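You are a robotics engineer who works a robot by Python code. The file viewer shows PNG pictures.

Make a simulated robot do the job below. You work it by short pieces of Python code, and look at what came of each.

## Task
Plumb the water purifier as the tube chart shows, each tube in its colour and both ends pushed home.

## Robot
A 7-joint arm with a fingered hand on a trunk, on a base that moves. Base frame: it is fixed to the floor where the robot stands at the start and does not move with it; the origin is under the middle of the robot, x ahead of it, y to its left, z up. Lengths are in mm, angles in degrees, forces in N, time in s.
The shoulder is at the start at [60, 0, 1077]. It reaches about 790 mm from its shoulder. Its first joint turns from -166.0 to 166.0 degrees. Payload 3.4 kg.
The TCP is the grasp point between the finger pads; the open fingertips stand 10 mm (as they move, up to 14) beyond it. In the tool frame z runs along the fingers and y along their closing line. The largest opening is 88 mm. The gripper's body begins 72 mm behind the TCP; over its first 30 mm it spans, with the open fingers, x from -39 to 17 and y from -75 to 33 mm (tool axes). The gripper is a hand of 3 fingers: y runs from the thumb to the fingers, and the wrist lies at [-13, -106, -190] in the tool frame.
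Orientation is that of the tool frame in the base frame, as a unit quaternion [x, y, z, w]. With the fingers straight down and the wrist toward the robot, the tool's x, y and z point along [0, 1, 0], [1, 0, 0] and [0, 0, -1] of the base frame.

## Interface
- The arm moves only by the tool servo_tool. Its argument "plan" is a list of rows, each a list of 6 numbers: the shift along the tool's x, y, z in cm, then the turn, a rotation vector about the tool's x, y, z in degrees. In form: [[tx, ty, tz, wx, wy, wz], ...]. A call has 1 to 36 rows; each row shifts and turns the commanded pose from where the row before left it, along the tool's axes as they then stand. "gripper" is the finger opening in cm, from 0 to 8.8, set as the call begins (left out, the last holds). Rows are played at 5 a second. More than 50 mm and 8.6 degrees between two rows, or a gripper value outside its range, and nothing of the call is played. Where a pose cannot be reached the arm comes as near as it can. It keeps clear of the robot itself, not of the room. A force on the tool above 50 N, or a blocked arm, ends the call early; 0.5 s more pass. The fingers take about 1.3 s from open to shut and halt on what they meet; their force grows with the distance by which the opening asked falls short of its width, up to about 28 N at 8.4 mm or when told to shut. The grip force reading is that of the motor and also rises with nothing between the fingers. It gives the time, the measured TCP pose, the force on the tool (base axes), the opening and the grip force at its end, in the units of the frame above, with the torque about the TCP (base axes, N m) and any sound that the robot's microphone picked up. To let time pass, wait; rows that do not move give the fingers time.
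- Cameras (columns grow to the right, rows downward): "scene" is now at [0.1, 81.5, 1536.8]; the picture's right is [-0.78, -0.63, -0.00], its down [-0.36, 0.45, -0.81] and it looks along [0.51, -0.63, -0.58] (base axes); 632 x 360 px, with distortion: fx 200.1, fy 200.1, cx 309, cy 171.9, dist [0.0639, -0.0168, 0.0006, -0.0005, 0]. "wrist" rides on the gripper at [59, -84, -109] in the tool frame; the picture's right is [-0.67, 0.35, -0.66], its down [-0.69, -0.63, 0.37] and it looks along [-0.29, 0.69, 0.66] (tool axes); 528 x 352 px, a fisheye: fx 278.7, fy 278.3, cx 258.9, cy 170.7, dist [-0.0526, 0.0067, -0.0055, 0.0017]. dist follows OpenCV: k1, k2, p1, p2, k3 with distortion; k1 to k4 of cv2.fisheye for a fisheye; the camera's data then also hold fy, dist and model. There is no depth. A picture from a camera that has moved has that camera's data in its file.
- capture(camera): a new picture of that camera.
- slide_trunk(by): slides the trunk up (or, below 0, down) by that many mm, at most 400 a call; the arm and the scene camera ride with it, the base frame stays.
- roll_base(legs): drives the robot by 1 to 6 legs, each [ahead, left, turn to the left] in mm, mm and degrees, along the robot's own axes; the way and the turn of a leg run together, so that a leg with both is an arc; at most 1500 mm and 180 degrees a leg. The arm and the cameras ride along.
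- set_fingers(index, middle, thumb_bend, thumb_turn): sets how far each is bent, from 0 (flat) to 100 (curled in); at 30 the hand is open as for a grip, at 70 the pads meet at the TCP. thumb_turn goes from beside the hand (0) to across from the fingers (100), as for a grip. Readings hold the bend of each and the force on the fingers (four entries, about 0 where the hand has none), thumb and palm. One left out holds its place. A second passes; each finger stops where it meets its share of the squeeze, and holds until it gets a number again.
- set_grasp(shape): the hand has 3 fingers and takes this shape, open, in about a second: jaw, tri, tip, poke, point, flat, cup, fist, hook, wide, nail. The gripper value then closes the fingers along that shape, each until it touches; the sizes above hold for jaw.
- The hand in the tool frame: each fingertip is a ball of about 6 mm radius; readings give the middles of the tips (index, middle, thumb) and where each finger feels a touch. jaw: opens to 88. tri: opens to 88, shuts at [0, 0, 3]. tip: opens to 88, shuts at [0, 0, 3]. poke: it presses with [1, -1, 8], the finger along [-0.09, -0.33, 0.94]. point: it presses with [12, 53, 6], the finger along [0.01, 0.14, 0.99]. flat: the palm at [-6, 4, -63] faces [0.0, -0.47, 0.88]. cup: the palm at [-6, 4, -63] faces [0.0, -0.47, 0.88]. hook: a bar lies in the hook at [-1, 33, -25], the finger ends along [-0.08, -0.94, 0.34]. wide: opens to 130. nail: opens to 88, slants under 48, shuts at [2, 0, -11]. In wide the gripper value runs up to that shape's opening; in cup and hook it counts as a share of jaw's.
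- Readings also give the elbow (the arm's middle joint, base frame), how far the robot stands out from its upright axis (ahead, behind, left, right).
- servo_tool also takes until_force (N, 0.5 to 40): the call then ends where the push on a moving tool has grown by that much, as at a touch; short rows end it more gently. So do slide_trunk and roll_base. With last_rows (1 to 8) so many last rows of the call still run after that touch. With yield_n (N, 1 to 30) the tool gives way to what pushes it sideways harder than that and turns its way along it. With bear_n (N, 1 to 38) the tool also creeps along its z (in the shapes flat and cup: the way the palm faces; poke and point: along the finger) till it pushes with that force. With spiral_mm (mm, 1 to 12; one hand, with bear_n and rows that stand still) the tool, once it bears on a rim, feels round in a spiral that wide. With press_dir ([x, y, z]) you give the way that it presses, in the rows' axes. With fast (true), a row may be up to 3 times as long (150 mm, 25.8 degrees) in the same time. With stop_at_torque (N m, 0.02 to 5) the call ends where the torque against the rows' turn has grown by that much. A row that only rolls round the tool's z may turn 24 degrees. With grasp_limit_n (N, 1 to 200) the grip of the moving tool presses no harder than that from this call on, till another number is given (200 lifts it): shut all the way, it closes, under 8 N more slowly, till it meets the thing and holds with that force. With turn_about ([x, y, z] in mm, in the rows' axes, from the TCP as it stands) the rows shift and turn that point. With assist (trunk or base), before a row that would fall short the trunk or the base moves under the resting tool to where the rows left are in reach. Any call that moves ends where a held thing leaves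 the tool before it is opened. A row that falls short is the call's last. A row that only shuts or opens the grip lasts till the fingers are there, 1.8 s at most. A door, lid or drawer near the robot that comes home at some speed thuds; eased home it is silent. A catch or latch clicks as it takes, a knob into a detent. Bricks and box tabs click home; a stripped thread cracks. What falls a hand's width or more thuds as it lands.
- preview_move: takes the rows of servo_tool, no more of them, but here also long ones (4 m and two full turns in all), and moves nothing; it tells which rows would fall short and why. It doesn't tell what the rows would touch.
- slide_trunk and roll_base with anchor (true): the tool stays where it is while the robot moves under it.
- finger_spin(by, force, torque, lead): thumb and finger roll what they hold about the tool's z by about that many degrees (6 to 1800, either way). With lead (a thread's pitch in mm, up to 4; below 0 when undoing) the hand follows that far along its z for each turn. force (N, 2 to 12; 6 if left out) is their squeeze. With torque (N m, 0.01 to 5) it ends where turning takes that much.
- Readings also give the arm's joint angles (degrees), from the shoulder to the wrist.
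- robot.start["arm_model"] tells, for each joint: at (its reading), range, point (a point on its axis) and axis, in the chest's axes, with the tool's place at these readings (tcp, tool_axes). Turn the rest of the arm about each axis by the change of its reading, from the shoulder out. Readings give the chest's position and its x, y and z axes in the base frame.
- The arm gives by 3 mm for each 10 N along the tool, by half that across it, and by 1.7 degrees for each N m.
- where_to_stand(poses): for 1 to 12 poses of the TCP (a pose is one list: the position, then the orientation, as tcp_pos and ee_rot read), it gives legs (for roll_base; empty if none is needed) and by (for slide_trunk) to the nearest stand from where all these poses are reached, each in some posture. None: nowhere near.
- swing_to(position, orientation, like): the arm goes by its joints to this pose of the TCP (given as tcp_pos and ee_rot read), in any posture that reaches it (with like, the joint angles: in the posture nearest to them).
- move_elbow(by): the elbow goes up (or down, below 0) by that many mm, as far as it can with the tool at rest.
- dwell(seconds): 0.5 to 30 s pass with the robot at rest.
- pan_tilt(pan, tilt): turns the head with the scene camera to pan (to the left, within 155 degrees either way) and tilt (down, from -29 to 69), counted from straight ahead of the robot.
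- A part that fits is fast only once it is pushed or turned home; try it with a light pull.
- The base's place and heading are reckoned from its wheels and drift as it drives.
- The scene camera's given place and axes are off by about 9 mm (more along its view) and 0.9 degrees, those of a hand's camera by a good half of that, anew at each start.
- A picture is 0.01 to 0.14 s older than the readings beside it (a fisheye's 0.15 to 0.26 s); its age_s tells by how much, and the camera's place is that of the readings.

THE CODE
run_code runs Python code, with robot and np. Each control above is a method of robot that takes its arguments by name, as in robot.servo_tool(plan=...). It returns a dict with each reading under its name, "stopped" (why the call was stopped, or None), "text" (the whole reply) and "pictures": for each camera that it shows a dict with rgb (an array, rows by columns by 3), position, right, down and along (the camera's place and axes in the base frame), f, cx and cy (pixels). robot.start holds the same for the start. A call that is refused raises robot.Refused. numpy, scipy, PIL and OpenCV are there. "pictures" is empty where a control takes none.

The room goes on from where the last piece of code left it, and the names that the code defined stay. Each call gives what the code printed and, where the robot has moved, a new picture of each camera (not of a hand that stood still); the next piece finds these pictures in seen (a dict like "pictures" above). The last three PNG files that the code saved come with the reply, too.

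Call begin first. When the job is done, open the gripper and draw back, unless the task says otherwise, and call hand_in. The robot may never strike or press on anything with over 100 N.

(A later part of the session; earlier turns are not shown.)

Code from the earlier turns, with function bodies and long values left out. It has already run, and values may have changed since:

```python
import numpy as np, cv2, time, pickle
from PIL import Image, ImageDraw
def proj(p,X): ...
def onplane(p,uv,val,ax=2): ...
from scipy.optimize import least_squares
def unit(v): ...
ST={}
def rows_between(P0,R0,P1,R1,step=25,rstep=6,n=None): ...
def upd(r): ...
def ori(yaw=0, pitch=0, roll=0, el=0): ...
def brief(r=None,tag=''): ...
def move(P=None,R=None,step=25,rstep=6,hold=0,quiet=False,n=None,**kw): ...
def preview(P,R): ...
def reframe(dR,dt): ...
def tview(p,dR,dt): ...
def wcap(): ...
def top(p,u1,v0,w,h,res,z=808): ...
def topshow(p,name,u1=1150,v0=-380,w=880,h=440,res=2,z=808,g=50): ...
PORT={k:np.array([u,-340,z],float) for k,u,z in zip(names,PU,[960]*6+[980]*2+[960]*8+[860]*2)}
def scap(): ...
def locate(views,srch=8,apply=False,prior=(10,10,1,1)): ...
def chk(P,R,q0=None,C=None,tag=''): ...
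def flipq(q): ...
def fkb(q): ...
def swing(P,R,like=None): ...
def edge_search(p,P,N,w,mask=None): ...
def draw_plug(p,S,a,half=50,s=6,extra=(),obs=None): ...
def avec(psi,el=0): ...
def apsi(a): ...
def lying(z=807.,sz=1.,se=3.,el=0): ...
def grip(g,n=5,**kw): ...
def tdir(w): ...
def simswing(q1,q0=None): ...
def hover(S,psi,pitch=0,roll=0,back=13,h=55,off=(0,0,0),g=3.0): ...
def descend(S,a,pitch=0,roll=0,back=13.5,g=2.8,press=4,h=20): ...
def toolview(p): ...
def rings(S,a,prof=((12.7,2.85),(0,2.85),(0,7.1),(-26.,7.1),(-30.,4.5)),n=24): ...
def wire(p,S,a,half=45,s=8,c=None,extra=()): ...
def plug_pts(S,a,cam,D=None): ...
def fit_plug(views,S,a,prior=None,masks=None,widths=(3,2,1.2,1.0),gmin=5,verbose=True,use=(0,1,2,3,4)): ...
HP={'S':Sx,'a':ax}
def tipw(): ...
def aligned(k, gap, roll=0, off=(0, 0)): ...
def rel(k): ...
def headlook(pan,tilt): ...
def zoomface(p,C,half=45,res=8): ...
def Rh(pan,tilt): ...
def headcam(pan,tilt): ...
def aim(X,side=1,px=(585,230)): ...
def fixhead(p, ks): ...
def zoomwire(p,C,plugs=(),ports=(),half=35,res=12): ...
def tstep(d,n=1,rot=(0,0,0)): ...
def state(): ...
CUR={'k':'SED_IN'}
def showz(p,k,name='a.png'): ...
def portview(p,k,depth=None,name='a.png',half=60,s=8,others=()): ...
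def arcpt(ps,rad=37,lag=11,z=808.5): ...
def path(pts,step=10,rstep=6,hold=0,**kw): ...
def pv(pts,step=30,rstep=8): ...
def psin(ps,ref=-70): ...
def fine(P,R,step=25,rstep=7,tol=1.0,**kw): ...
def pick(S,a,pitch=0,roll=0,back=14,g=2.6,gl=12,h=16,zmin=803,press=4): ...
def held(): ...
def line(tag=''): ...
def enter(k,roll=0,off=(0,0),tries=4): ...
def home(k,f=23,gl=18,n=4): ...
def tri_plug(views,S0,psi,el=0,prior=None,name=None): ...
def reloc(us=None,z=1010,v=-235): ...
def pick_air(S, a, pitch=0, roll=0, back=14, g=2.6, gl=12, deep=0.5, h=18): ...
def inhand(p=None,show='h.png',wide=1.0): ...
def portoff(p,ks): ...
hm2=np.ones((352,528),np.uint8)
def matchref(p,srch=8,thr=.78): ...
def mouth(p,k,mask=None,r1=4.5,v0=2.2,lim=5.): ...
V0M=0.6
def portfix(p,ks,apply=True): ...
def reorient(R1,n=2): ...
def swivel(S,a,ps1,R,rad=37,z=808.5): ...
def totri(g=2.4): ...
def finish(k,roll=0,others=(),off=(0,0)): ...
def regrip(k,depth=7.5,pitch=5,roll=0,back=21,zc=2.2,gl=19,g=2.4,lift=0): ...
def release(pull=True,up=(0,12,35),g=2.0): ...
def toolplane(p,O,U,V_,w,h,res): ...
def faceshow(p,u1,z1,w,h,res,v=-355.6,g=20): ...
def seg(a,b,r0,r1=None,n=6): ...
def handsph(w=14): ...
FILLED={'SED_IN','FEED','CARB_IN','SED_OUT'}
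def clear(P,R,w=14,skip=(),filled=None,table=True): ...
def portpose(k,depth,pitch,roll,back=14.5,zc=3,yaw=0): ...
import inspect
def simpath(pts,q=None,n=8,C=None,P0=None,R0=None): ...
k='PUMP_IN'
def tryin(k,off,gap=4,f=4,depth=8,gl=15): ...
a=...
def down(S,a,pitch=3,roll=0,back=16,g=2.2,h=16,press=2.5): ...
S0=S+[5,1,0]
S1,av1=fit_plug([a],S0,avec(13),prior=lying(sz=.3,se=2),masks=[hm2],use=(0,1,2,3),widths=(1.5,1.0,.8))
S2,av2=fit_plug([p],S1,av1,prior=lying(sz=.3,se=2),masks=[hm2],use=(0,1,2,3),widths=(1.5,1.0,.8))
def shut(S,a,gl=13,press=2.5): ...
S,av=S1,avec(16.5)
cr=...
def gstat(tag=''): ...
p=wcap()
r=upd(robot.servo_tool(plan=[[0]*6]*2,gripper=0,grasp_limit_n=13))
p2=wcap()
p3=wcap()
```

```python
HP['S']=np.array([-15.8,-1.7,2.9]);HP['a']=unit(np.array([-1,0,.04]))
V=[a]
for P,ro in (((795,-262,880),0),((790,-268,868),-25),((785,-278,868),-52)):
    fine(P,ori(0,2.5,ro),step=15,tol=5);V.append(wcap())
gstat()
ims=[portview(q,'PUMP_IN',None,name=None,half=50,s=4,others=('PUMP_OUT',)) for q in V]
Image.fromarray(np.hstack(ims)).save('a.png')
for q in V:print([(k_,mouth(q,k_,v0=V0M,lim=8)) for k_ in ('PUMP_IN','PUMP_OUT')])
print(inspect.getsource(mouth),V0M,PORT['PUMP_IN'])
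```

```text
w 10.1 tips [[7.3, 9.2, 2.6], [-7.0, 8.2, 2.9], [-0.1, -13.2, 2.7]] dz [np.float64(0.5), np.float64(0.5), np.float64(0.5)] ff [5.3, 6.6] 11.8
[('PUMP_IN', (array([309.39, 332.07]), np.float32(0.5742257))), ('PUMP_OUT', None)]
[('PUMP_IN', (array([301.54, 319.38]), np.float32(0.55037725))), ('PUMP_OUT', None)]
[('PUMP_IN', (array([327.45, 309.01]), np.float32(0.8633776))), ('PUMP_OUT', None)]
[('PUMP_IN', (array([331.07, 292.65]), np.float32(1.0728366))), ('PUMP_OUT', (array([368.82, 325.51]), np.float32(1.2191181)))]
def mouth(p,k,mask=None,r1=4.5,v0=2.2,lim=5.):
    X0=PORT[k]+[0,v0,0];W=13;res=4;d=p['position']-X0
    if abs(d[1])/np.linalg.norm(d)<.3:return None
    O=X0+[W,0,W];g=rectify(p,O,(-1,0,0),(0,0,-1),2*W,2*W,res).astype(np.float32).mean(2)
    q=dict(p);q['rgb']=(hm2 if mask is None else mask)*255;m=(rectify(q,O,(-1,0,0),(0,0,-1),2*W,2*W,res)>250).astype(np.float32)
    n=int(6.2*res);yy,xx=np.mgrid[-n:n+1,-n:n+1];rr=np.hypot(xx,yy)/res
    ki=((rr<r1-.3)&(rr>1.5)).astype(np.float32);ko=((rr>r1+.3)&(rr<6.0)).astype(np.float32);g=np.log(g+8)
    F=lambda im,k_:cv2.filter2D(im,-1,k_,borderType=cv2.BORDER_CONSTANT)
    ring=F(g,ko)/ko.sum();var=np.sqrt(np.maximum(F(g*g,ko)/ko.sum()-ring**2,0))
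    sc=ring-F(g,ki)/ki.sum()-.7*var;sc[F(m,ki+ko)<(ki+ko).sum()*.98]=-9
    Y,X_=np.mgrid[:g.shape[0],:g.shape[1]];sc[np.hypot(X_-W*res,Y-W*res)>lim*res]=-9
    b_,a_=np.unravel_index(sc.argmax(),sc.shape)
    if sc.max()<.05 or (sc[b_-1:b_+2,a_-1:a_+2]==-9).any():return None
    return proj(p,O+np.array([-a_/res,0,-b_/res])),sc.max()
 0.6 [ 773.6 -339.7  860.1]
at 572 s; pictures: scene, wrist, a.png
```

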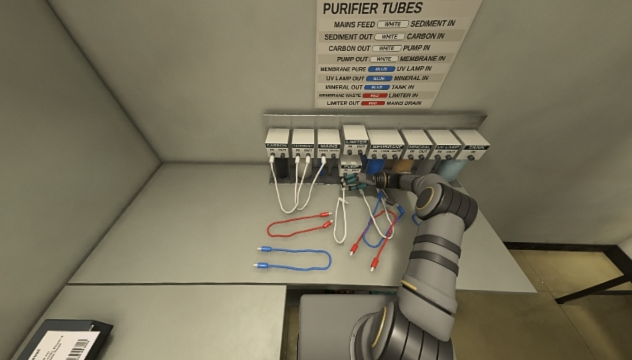

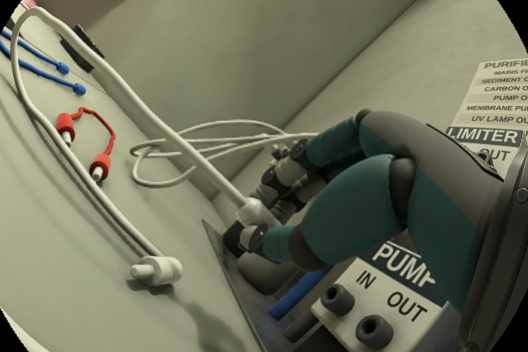

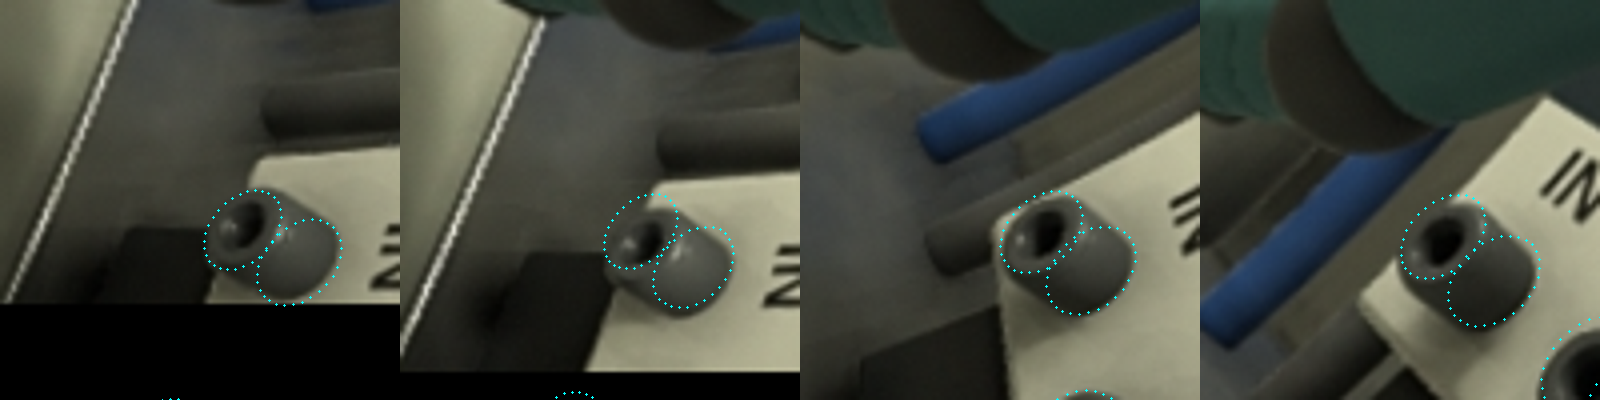

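```python
def trimouth(V,k,lim=8):
    obs=[(q,h[0]) for q in V if (h:=mouth(q,k,v0=V0M,lim=lim)) is not None]
    X0=PORT[k]+[0,V0M,0]
    s=least_squares(lambda z:np.r_[np.concatenate([proj(q,X0+z)-u for q,u in obs]),z/20],np.zeros(3))
    print('n',len(obs),'offset',s.x.round(2),'res',s.fun[:-3].round(1),'sd',np.sqrt(np.diag(np.linalg.inv(s.jac.T@s.jac))).round(2))
    for q,u in obs:print('   on plane',(onplane(q,u,X0[1],1)-X0).round(1))
    return s.x
zz=trimouth(V,'PUMP_IN')
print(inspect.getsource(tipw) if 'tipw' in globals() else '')
```

```text
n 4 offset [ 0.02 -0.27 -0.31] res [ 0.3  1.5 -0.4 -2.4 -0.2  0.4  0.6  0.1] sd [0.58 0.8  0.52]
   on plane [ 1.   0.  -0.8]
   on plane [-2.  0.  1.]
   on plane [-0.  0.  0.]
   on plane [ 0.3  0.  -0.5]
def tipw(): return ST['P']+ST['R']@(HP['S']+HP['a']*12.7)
at 572 s; pictures: none, as the robot has not moved
```

```python
def tap(k,roll,offs=((0,0),),f=2.5,gap=5,R=None):
    CUR['k']=k
    for off in offs:
        P,R_=aligned(k,gap,roll,off)
        if R is not None:R_=R;P=PORT[k]+[off[0],gap,off[1]]-R@(HP['S']+HP['a']*12.7)
        if rel(k)[1]<gap-1.5: move(ST['P']+[0,gap-rel(k)[1],0],quiet=True)
        fine(P,R_,step=10,tol=.7);line('pre')
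        r=upd(robot.servo_tool(plan=tstep((0,-(gap+7),0),10)+[[0]*6],until_force=f));line('in ')
        if not held():return False
        if -rel(k)[1]>1.5:return True
    return False
wcap();inhand();gstat();HP['S'][2]+=.5
print(clear(*aligned(k,-7,-53),skip=[k]))
fine(*aligned(k,15,-53),step=10,tol=5)
print(tap(k,-53));gstat()
p=wcap();portview(p,k,-rel(k)[1],half=70,s=6,others=('PUMP_OUT',))
```

```text
inhand S [-15.9  -2.3   3.2] zc 1.6 yaw -0.1 pitch 5.7 grid [  1.75   6.   -17.  ] sc 6.05 w 10.1 touch z [3.1, 3.4, 3.2]
 w 10.1 tips [[7.3, 9.2, 2.6], [-7.0, 8.2, 2.9], [-0.1, -13.2, 2.7]] dz [np.float64(0.5), np.float64(0.5), np.float64(0.5)] ff [5.3, 6.6] 11.8
[(11.6, 'PUMP_OUT', 'thumb'), (18.7, 'head714', 'palm'), (19.2, 'MIN_IN', 'j6')]
pre t 575.0 tip [-2.4  4.3 -2.2] F [-0.3  0.5  0.3] T [-0.01 -0.    0.02] w 9.4 x [7.3, -7.5, -0.9]  
in  t 576.7 tip [-1.4  0.4 -1.5] F [ 1.   1.6 -0.4] T [-0.01  0.02  0.01] w 10.5 x [7.3, -7.5, -0.9] stopped in row 6: the force on the tool  
False
 w 10.5 tips [[7.3, 9.2, 2.6], [-7.5, 8.7, 2.8], [-0.9, -13.0, 2.0]] dz [np.float64(0.8), np.float64(-0.2), np.float64(-0.1)] ff [4.8, 7.2] 11.7
at 577 s; pictures: scene, wrist, h.png, a.png
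```

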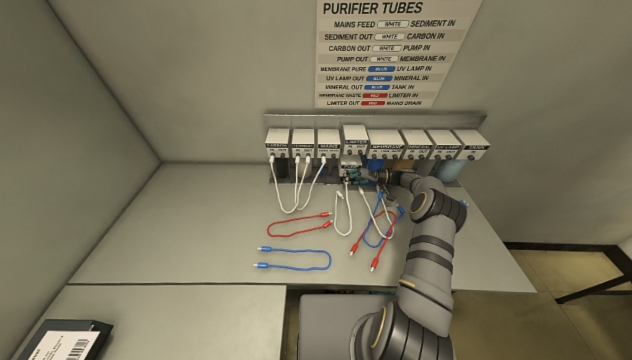

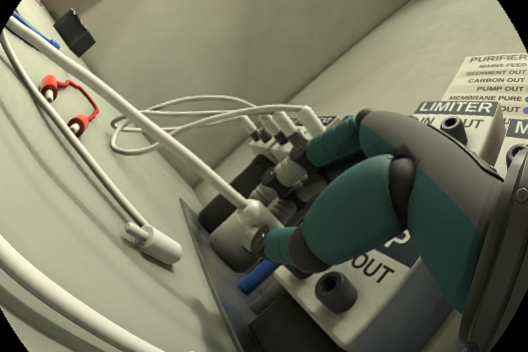

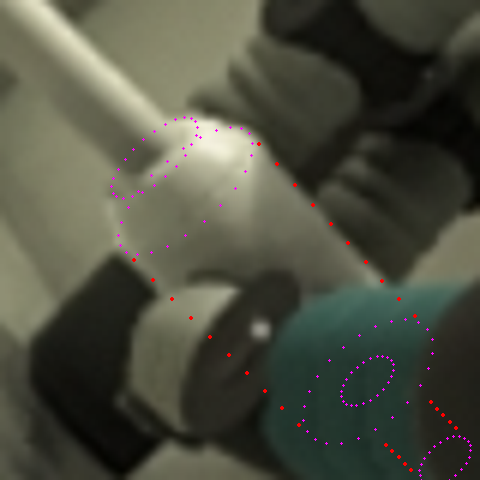

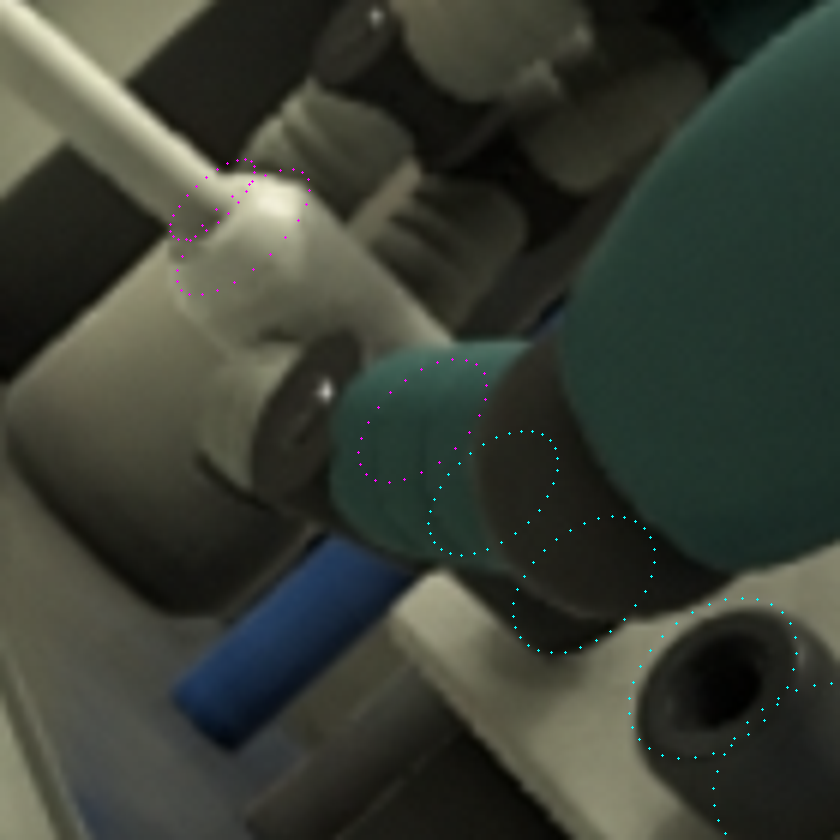

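```python
r=upd(robot.servo_tool(plan=tstep((1.2,0,1.2),1)+[[0]*6]));line('shift')
r=upd(robot.servo_tool(plan=tstep((0,-8,0),7)+[[0]*6],until_force=4));line('in');gstat()
```

```text
shift t 577.3 tip [-1.1  0.4 -1. ] F [ 0.1  0.3 -2.3] T [0.   0.04 0.  ] w 10.5 x [7.3, -7.5, -0.9]  
in t 578.9 tip [-0.4 -1.8 -1.5] F [-0.9  2.4 -0.2] T [ 0.03 -0.01  0.01] w 9.9 x [7.1, -7.5, 0.5] stopped in row 6: the force on the tool  
 w 9.9 tips [[7.1, 8.3, 3.6], [-7.5, 8.7, 2.8], [0.5, -12.7, 2.8]] dz [np.float64(-0.8), np.float64(-0.8), np.float64(0.0)] ff [5.1, 6.0] 11.6
at 579 s; pictures: scene, wrist
```

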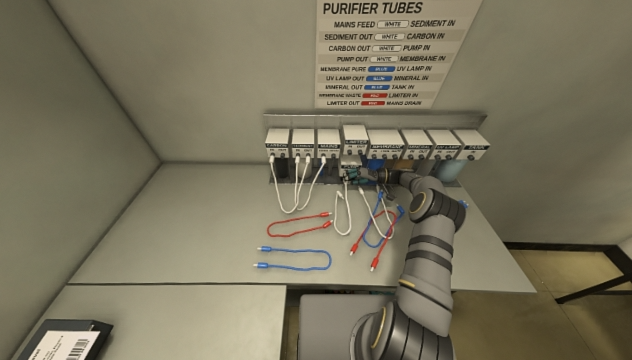

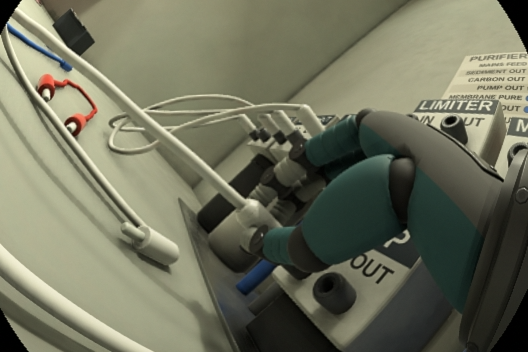

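```python
r=upd(robot.servo_tool(plan=[[0]*6]*3,bear_n=5,press_dir=tdir([0,-1,0])));line('bear');gstat()
p=wcap();inhand();print(rel(k));portview(p,k,-rel(k)[1],half=70,s=6,others=('PUMP_OUT',))
```

```text
bear t 580.1 tip [-0.5 -2.1  1. ] F [-0.5  3.  -0.7] T [ 0.03  0.   -0.01] w 9.8 x [7.1, -7.5, 0.5]  
 w 9.8 tips [[7.1, 8.3, 3.6], [-7.5, 8.7, 2.8], [0.5, -12.7, 2.8]] dz [np.float64(-0.1), np.float64(0.1), np.float64(0.4)] ff [5.2, 6.0] 11.6
inhand S [-16.4  -2.    3.9] zc 2.6 yaw -0.1 pitch 4.6 grid [  2.5   6.  -18. ] sc 5.45 w 9.8 touch z [3.5, 2.9, 3.2]
[-0.4 -2.6  1.2]
at 580 s; pictures: scene, wrist, h.png, a.png
```

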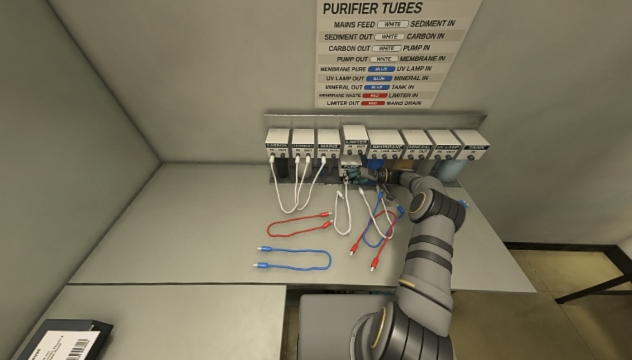

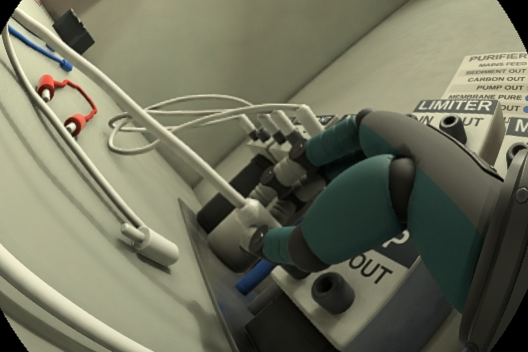

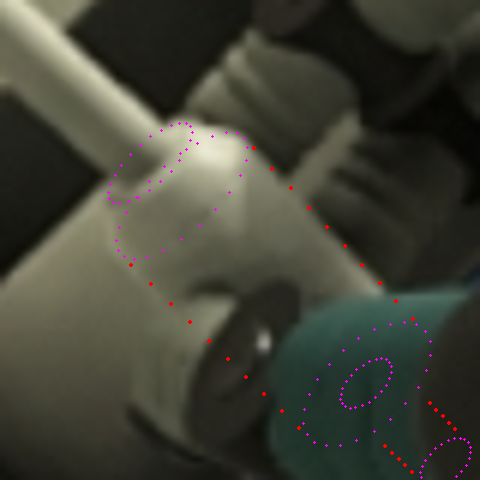

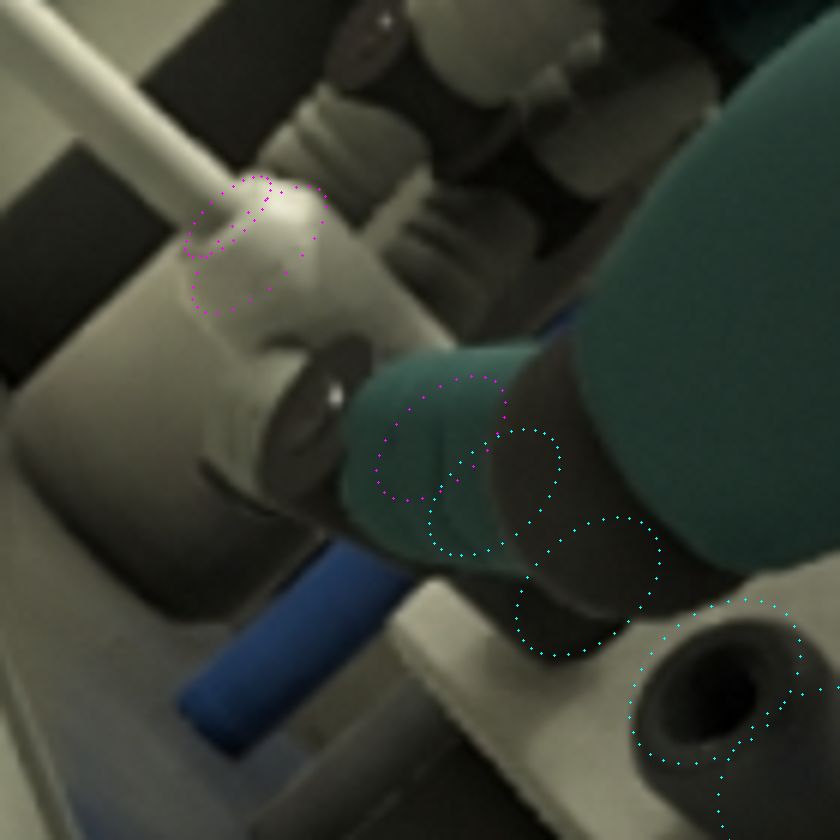

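```python
for d in ((1.5,0,0),(-3,0,0),(1.5,0,0),(0,0,-1.5),(0,0,3),(0,0,-1.5)):
    r=upd(robot.servo_tool(plan=tstep(d,1)+[[0]*6]*2));line(str(d))
r=upd(robot.servo_tool(plan=[[0]*6]*4,bear_n=9,press_dir=tdir([0,-1,0])));line('bear');gstat()
p=wcap();inhand();print(rel(k));portview(p,k,-rel(k)[1],half=70,s=6,others=('PUMP_OUT',))
```

```text
(1.5, 0, 0) t 581.2 tip [ 1.3 -2.6  1. ] F [-1.4  2.3 -1.7] T [0.03 0.01 0.  ] w 9.5 x [7.1, -7.3, -0.1]  
(-3, 0, 0) t 581.9 tip [-1.  -3.4 -0.6] F [ 0.3  3.5 -0.6] T [0.   0.04 0.01] w 8.9 x [7.1, -6.5, -0.4]  
(1.5, 0, 0) t 582.6 tip [-0.6 -2.3  1. ] F [ 0.1  2.4 -1.2] T [ 0.04 -0.02 -0.02] w 8.9 x [7.1, -6.5, -0.4]  
(0, 0, -1.5) t 583.4 tip [-0.4 -2.8 -1.2] F [-0.6  1.7 -0.6] T [ 0.03 -0.01 -0.02] w 8.9 x [7.1, -6.5, -1.1]  
(0, 0, 3) t 584.1 tip [-0.5 -2.3  2. ] F [-0.4  0.7 -2.2] T [ 0.06 -0.    0.02] w 8.9 x [7.1, -6.8, 0.4]  
(0, 0, -1.5) t 584.8 tip [-0.4 -2.3  1.5] F [-0.2  0.8 -1.3] T [ 0.05  0.02 -0.03] w 8.9 x [7.1, -6.8, 0.1]  
bear t 585.9 tip [-0.  -5.8  1.6] F [-0.7  4.5 -0.5] T [0.03 0.   0.07] w 8.9 x [7.1, -6.8, 0.1]  
 w 8.9 tips [[7.1, 8.3, 3.6], [-6.8, 7.9, 2.9], [0.1, -13.0, 2.6]] dz [np.float64(-0.1), np.float64(-0.4), np.float64(0.9)] ff [5.4, 6.1] 12.6
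inhand S [-13.2  -2.6   2.7] zc 2.4 yaw -0.1 pitch 1.6 grid [  2.5   0.  -13. ] sc 5.52 w 8.9 touch z [3.5, 2.5, 3.5]
[-1.6 -2.4  2.1]
at 586 s; pictures: scene, wrist, h.png, a.png
```

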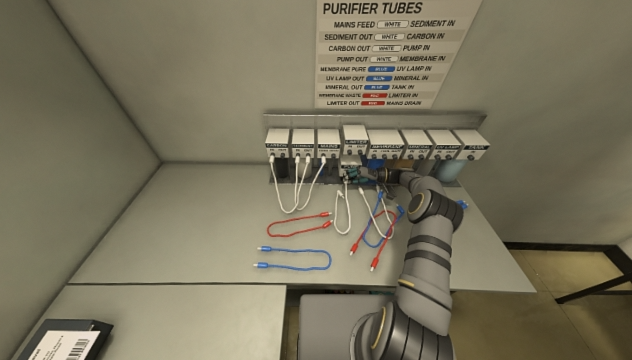

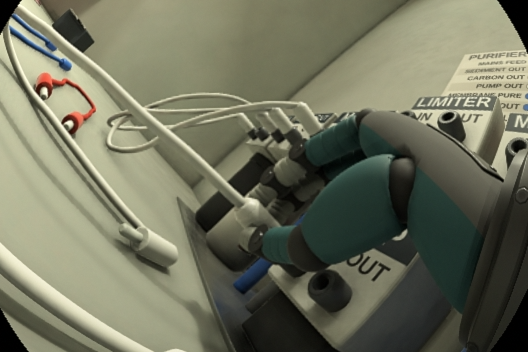

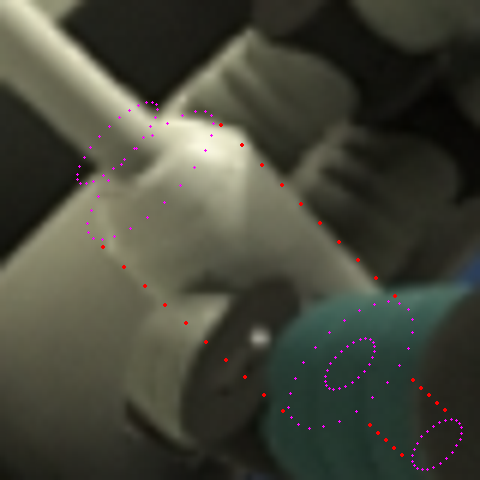

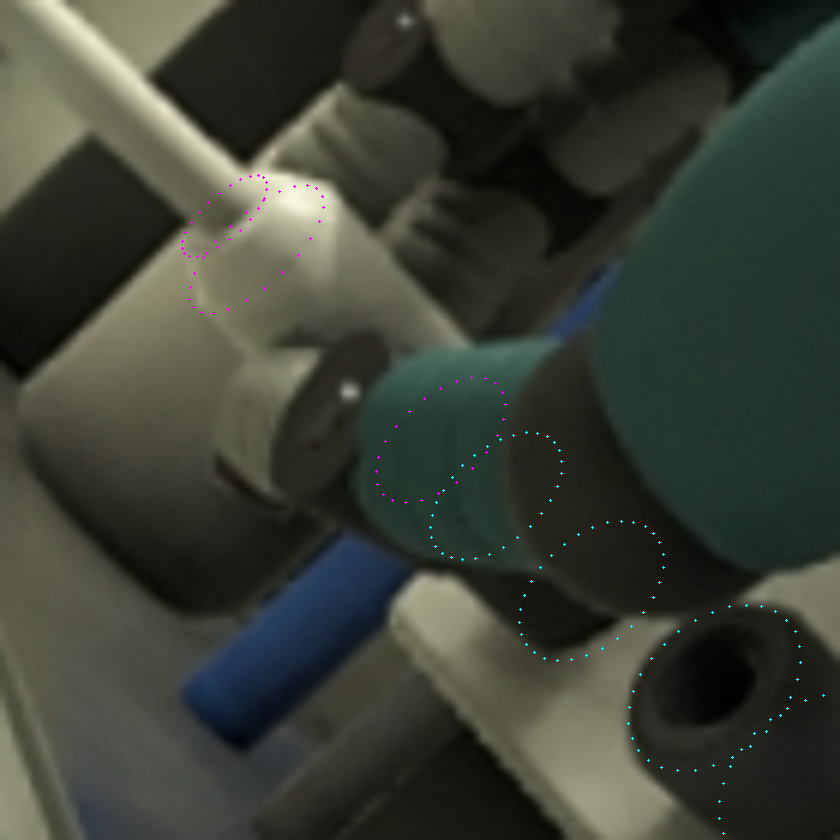

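```python
HP['S']=np.array([-16,-2.2,3.5]);HP['a']=unit(np.array([-1,0,.07]))
r=upd(robot.servo_tool(plan=tstep((-.3,0,-1),1)+[[0]*6]));line('c')
ok=home(k,f=23,gl=18,n=3);print(ok,clear(ST['P'],ST['R'],skip=[k]));gstat()
p=wcap();portview(p,k,11.5,half=70,s=6,others=('PUMP_OUT',))
```

```text
c t 586.7 tip [-0.9 -4.5  0.2] F [0.7 7.1 0.8] T [0.02 0.02 0.05] w 8.9 x [7.1, -8.2, 0.1]  
push t 588.0 tip [-0.9 -7.4  1.8] F [ 0.1 14.7  0.1] T [-0.    0.01  0.05] w 8.8 x [8.3, -8.7, 2.6]  
push t 589.2 tip [ -2.8 -12.6  -0.1] F [ 0.7 10.9  0. ] T [ 0.04 -0.02  0.05] w 9.0 x [6.7, -7.2, 1.1]  snap
True [(6.3, 'PUMP_OUT', 'thumb'), (13.7, 'head714', 'palm'), (15.4, 'head489', 'j6')]
 w 9.0 tips [[6.7, 9.1, 2.7], [-7.2, 8.8, 2.5], [1.1, -12.7, 2.0]] dz [np.float64(0.5), np.float64(0.1), np.float64(0.6)] ff [7.7, 8.7] 17.8
at 589 s; pictures: scene, wrist, a.png
```

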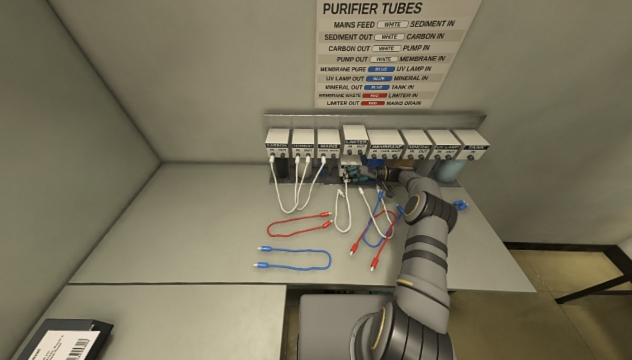

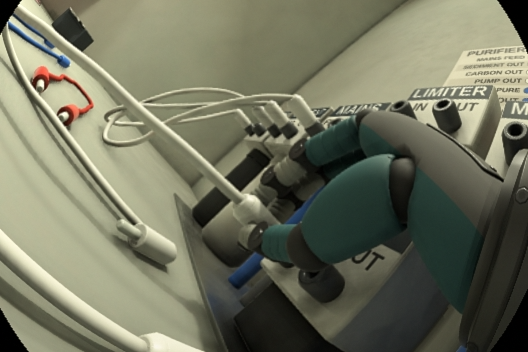

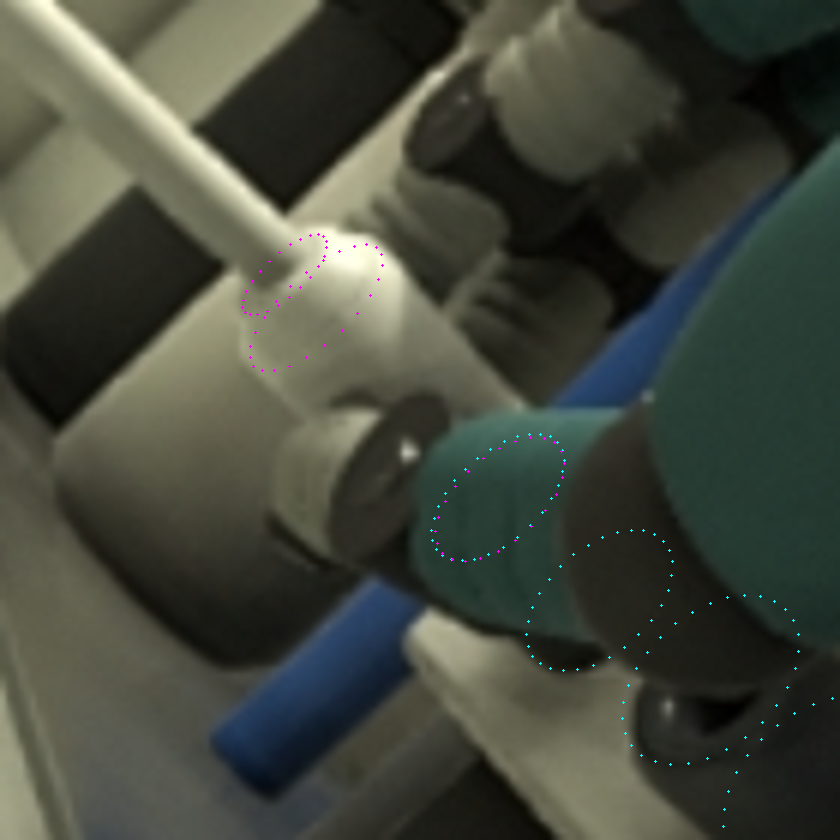

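```python
up=np.array([-14,18,11.])
print(clear(ST['P']+up,ST['R'],w=20,skip=[k]))
release(up=up);FILLED.add('PUMP_IN')
portview(ST['wopen'],k,11.5,half=70,s=6,others=('PUMP_OUT',))
path([(ST['P']+[-15,30,25],ori(0,3,-40)),((790,-245,930),ori(-20,0,-10))],step=18,hold=1)
r=upd(robot.slide_trunk(by=95));brief(r)
a=wcap();s=scap();Image.fromarray(a['rgb']).resize((1056,704),Image.BICUBIC).save('b.png');topshow(s,'c.png',u1=1000,w=500,res=2)
```

```text
[(15.6, 'MIN_IN', 'j6'), (21.4, 'head489', 'j6'), (21.7, 'MIN_OUT', 'j6')]
ease t 589.8 tip [ -0.8 -12.    0.6] F [-0.5  5.6 -0.5] T [ 0.04 -0.    0.03] w 9.0 x [6.7, -7.2, 1.3]  
pull t 590.9 tip [ -0.4 -11.    0.2] F [-1.1 -4.  -1.7] T [ 0.06 -0.03 -0.05] w 8.5 x [6.4, -6.2, -2.7]  
open t 592.8 tip [-1.8 -9.7 -1.5] F [-0.6  0.3 -0.5] T [ 0.01 -0.02  0.02] w 21.8 x [6.9, -6.1, -1.1]  
path err 2.5 t 596.2 P [ 791.9 -246.   931.4] ypr [-20.1  -0.2 -10.2] F [0.1 1.  0.9] w 21.8 ff 0.1 q [18, 21, 4, 102, -127, -63, 70] Cz 1003  
 t 598.0 P [ 790.4 -245.7 1023.6] ypr [-19.9  -0.2 -10.3] F [ 0.  -0.2 -0.2] w 21.8 ff 0.0 q [19, 21, 6, 102, -128, -63, 70] Cz 1097
at 598 s; pictures: scene, wrist, a.png, b.png, c.png
```

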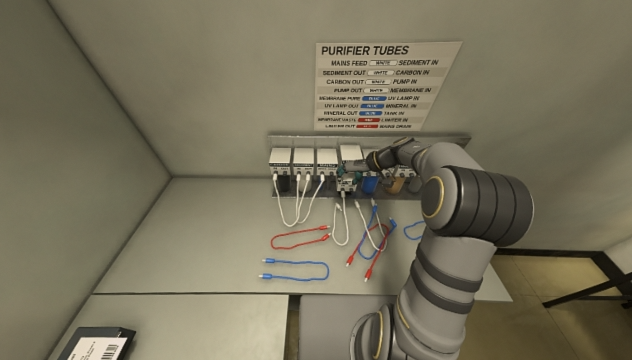

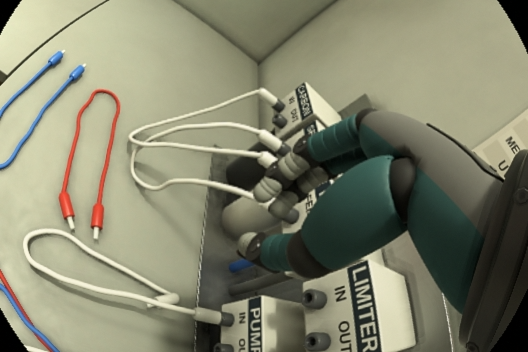

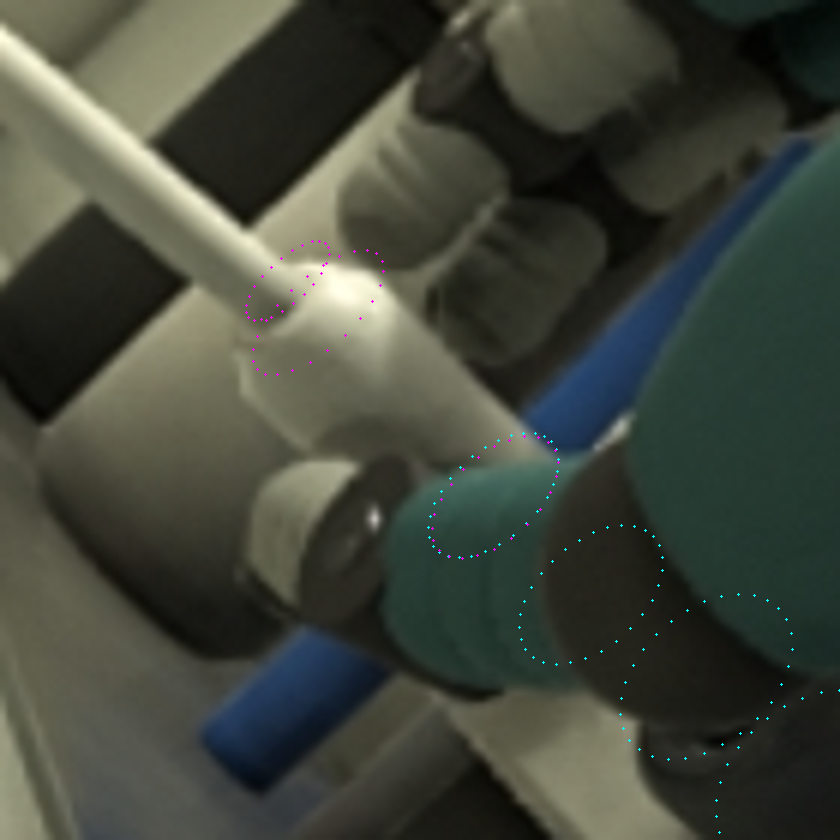

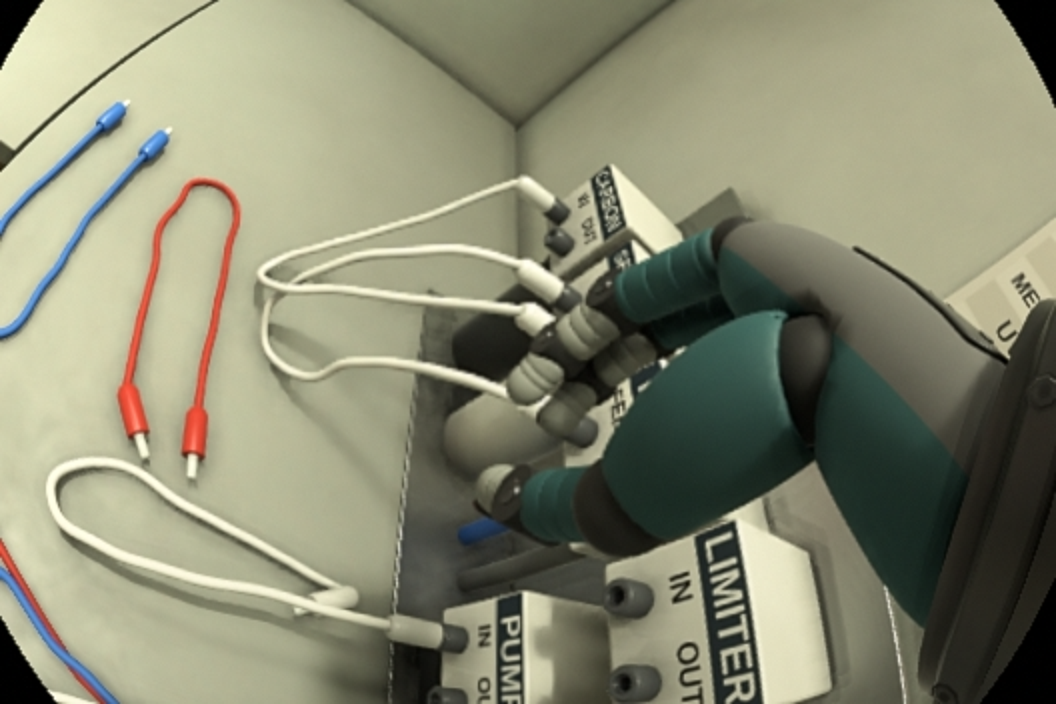

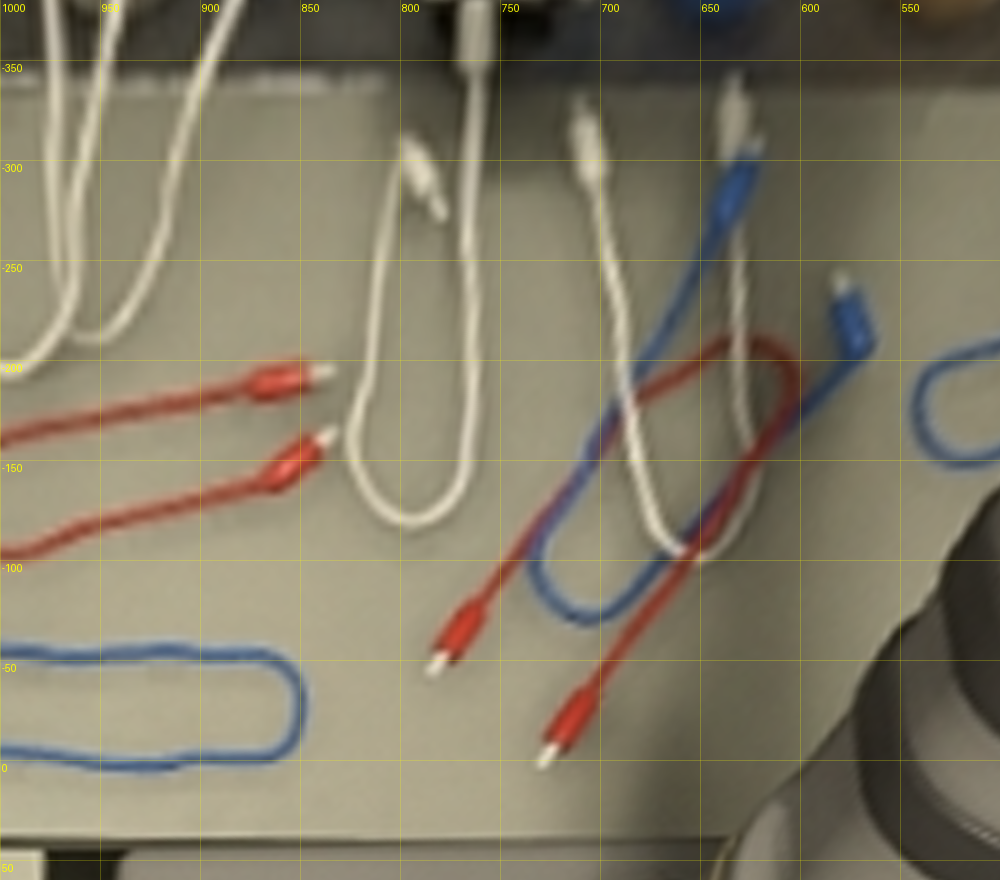

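```python
print(robot.start['arm_model']['range'])
HP['S']=np.array([-16,-2.2,3.]);HP['a']=unit(np.array([-1,0,.04]))
seq=[((812,-228,810),ori(-8,0,0)),((860,-215,810),ori(0,0,0)),((840,-270,860),ori(-60,0,0)),((840,-292,812),ori(-90,0,0)),((835,-270,900),ori(-50,0,0)),((830,-265,1010),ori(-10,2,-5)),((1021,-270,1010),ori(0,2,-12)),aligned('CARB_OUT',-12,-12)]
simpath(seq)
fine((812,-250,885),ori(-8,0,0),tol=5)
a=wcap();Image.fromarray(a['rgb']).resize((1056,704),Image.BICUBIC).save('a.png');topshow(a,'b.png',u1=900,v0=-350,w=200,h=250,res=4,z=805,g=25)
```

```text
[[-164.0, 164.0], [-84.0, 118.0], [-147.0, 147.0], [2.0, 147.0], [-164.0, 164.0], [-115.0, 115.0], [-172.0, 172.0]]
[ 812. -228.  810.] q [  13   49    7  100 -130  -43   50] maxstep 4 err 0.0 elbow [ 705.  -32. 1245.] wrist [ 705. -226. 1000.]
[ 860. -215.  810.] q [   8   49    9  100 -133  -43   51] maxstep 1 err 0.0 elbow [ 726.  -35. 1244.] wrist [ 754. -228. 1000.]
[ 840. -270.  860.] q [ 14  36  20 114 -84  -6  56] maxstep 13 err 0.1 elbow [ 717.    6. 1290.] wrist [ 776. -185. 1050.]
[ 840. -292.  812.] q [-31  46 -22 109 -20  -9  42] maxstep 17 err 0.2 elbow [ 848.   -3. 1254.] wrist [ 827. -186. 1002.]
[ 835. -270.  900.] q [ 53  54  66 112 -65  21   7] maxstep 23 err 0.2 elbow [ 593.   23. 1240.] wrist [ 757. -197. 1090.]
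[ 830. -265. 1010.] q [ 59  76  94  93 -46  63 -51] maxstep 10 err 0.0 elbow [ 551.   19. 1164.] wrist [ 709. -250. 1190.]
[1021. -270. 1010.] q [ 30  79  92  80 -46  55 -48] maxstep 4 err 0.0 elbow [ 655.  -59. 1149.] wrist [ 878. -276. 1174.]
[1023. -323.  963.] q [ 20  86  89  60 -47  59 -59] maxstep 3 err 0.0 elbow [ 697.  -75. 1117.] wrist [ 880. -328. 1127.]
at 600 s; pictures: scene, wrist, a.png, b.png
```

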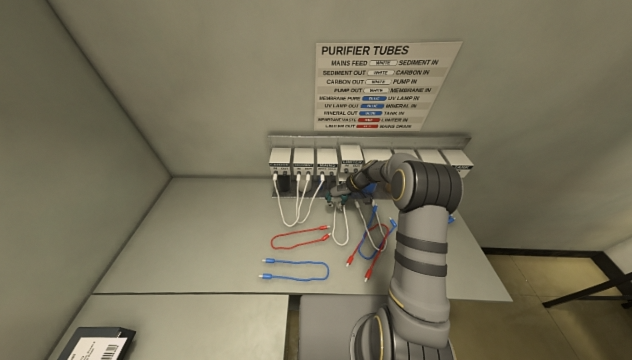

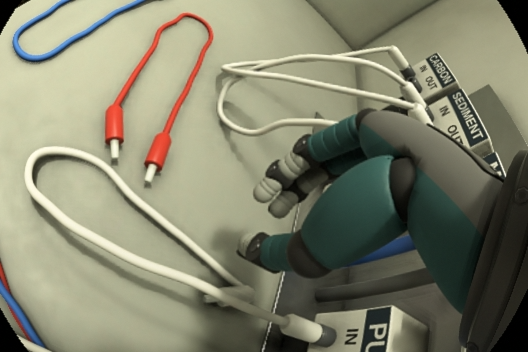

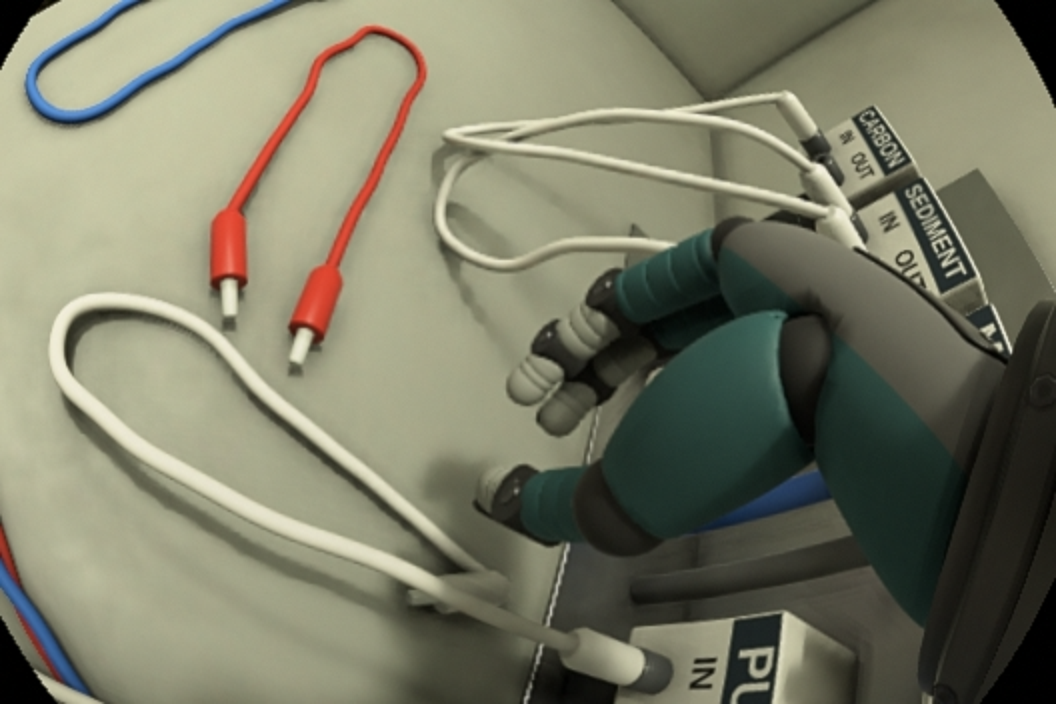

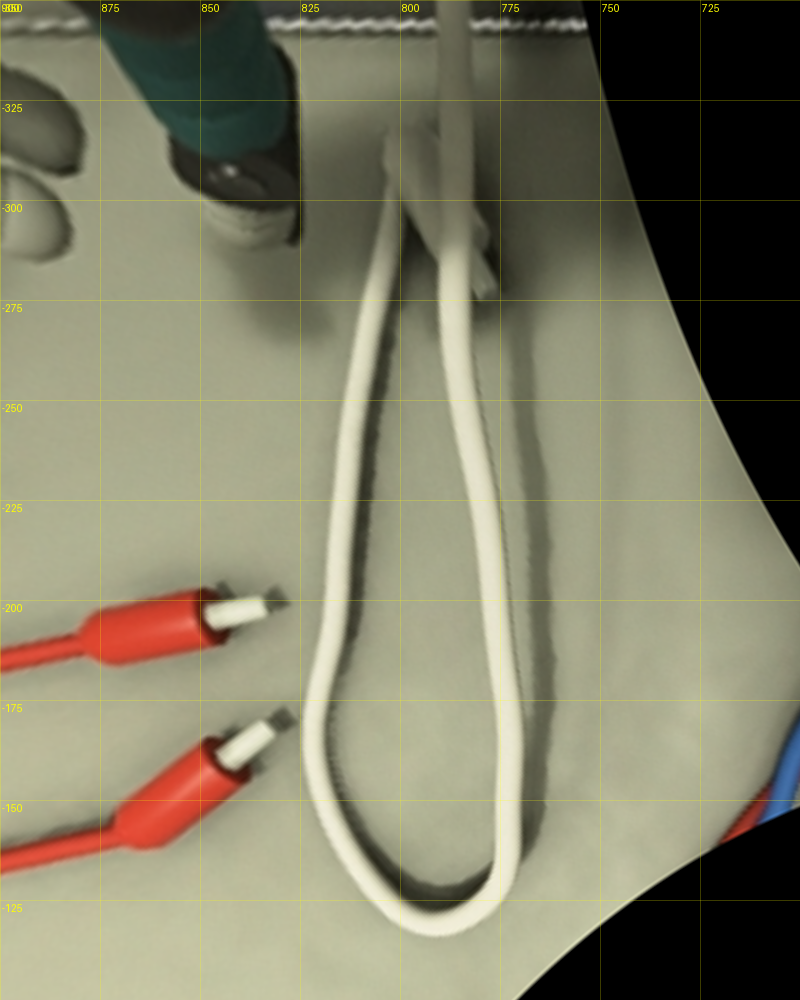

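```python
def tubegrab(X,yaw,gl=6,g=1.8,h=20,z=None):
    R=ori(yaw,0,0);G=np.array([X[0],X[1],810.5 if z is None else z])-R@np.array([0,-1.5,0])
    fine(G+[0,0,h],R,gripper=g)
    if z is None:
        r=upd(robot.servo_tool(plan=rows_between(ST['P'],ST['R'],G-[0,0,6],R,step=3),until_force=2.5))
        r=upd(robot.servo_tool(plan=[[0]*6]*2,bear_n=1.5,press_dir=tdir([0,0,-1])))
    else:
        r=upd(robot.servo_tool(plan=rows_between(ST['P'],ST['R'],G,R,step=3)+[[0]*6],until_force=2.5))
    brief(r,'down')
    r=upd(robot.servo_tool(plan=[[0]*6]*2,gripper=0,grasp_limit_n=gl));brief(r,'shut');gstat()
tubegrab((812.5,-245),-8,gl=8)
P0=ST['P'].copy()
path([(P0+[6,3,9],ori(-6,0,0)),((848,-222,820),ori(10,0,0))],step=7,rstep=4,hold=1)
w1=wcap();gstat()
path([((848,-222,812),ori(8,0,0))],step=4)
r=upd(robot.servo_tool(plan=[[0]*6]*2,gripper=2.0))
move(ST['P']+[0,0,25],step=10,quiet=True);fine((835,-255,880),ori(-25,0,0),tol=5)
a=wcap();Image.fromarray(np.hstack([w1['rgb'],a['rgb']])).resize((1584,528),Image.BICUBIC).save('a.png');topshow(a,'b.png',u1=925,v0=-350,w=200,h=250,res=4,z=807,g=25)
```

```text
down t 604.6 P [ 813.8 -246.5  810.4] ypr [-7.8 -0.   0. ] F [-0.4 -0.3  0.2] w 18.4 ff 0.1 q [12, 51, 7, 94, -132, -45, 54] Cz 1097  
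shut t 605.8 P [ 814.  -245.9  811.5] ypr [-7.8  0.2 -0. ] F [0.2 0.  2.8] w 0.0 ff 7.8 q [12, 51, 7, 95, -132, -45, 54] Cz 1097  
 w 0.0 tips [[7.5, 2.7, 4.4], [-7.3, 4.9, 5.1], [0.0, -12.1, 3.6]] dz [None, np.float64(7.4), None] ff [0.0, 3.3] 0.1
path err 1.7 t 608.1 P [ 847.7 -221.4  818.4] ypr [ 9.8 -0.3  0.2] F [ 0.5 -0.  -0.4] w 0.0 ff 8.2 q [7, 51, 7, 93, -140, -52, 50] Cz 1097  
 w 0.0 tips [[7.8, 6.5, 3.9], [-5.7, 6.2, 5.2], [-0.3, -9.0, 3.9]] dz [] ff [0.1, 0.1] 0.1
path err 1.2 t 609.4 P [ 847.6 -223.   811.5] ypr [ 8.1 -0.2  0. ] F [-0.5 -1.3  1.3] w 0.0 ff 8.7 q [7, 51, 7, 93, -138, -51, 50] Cz 1097
at 614 s; pictures: scene, wrist, a.png, b.png
```

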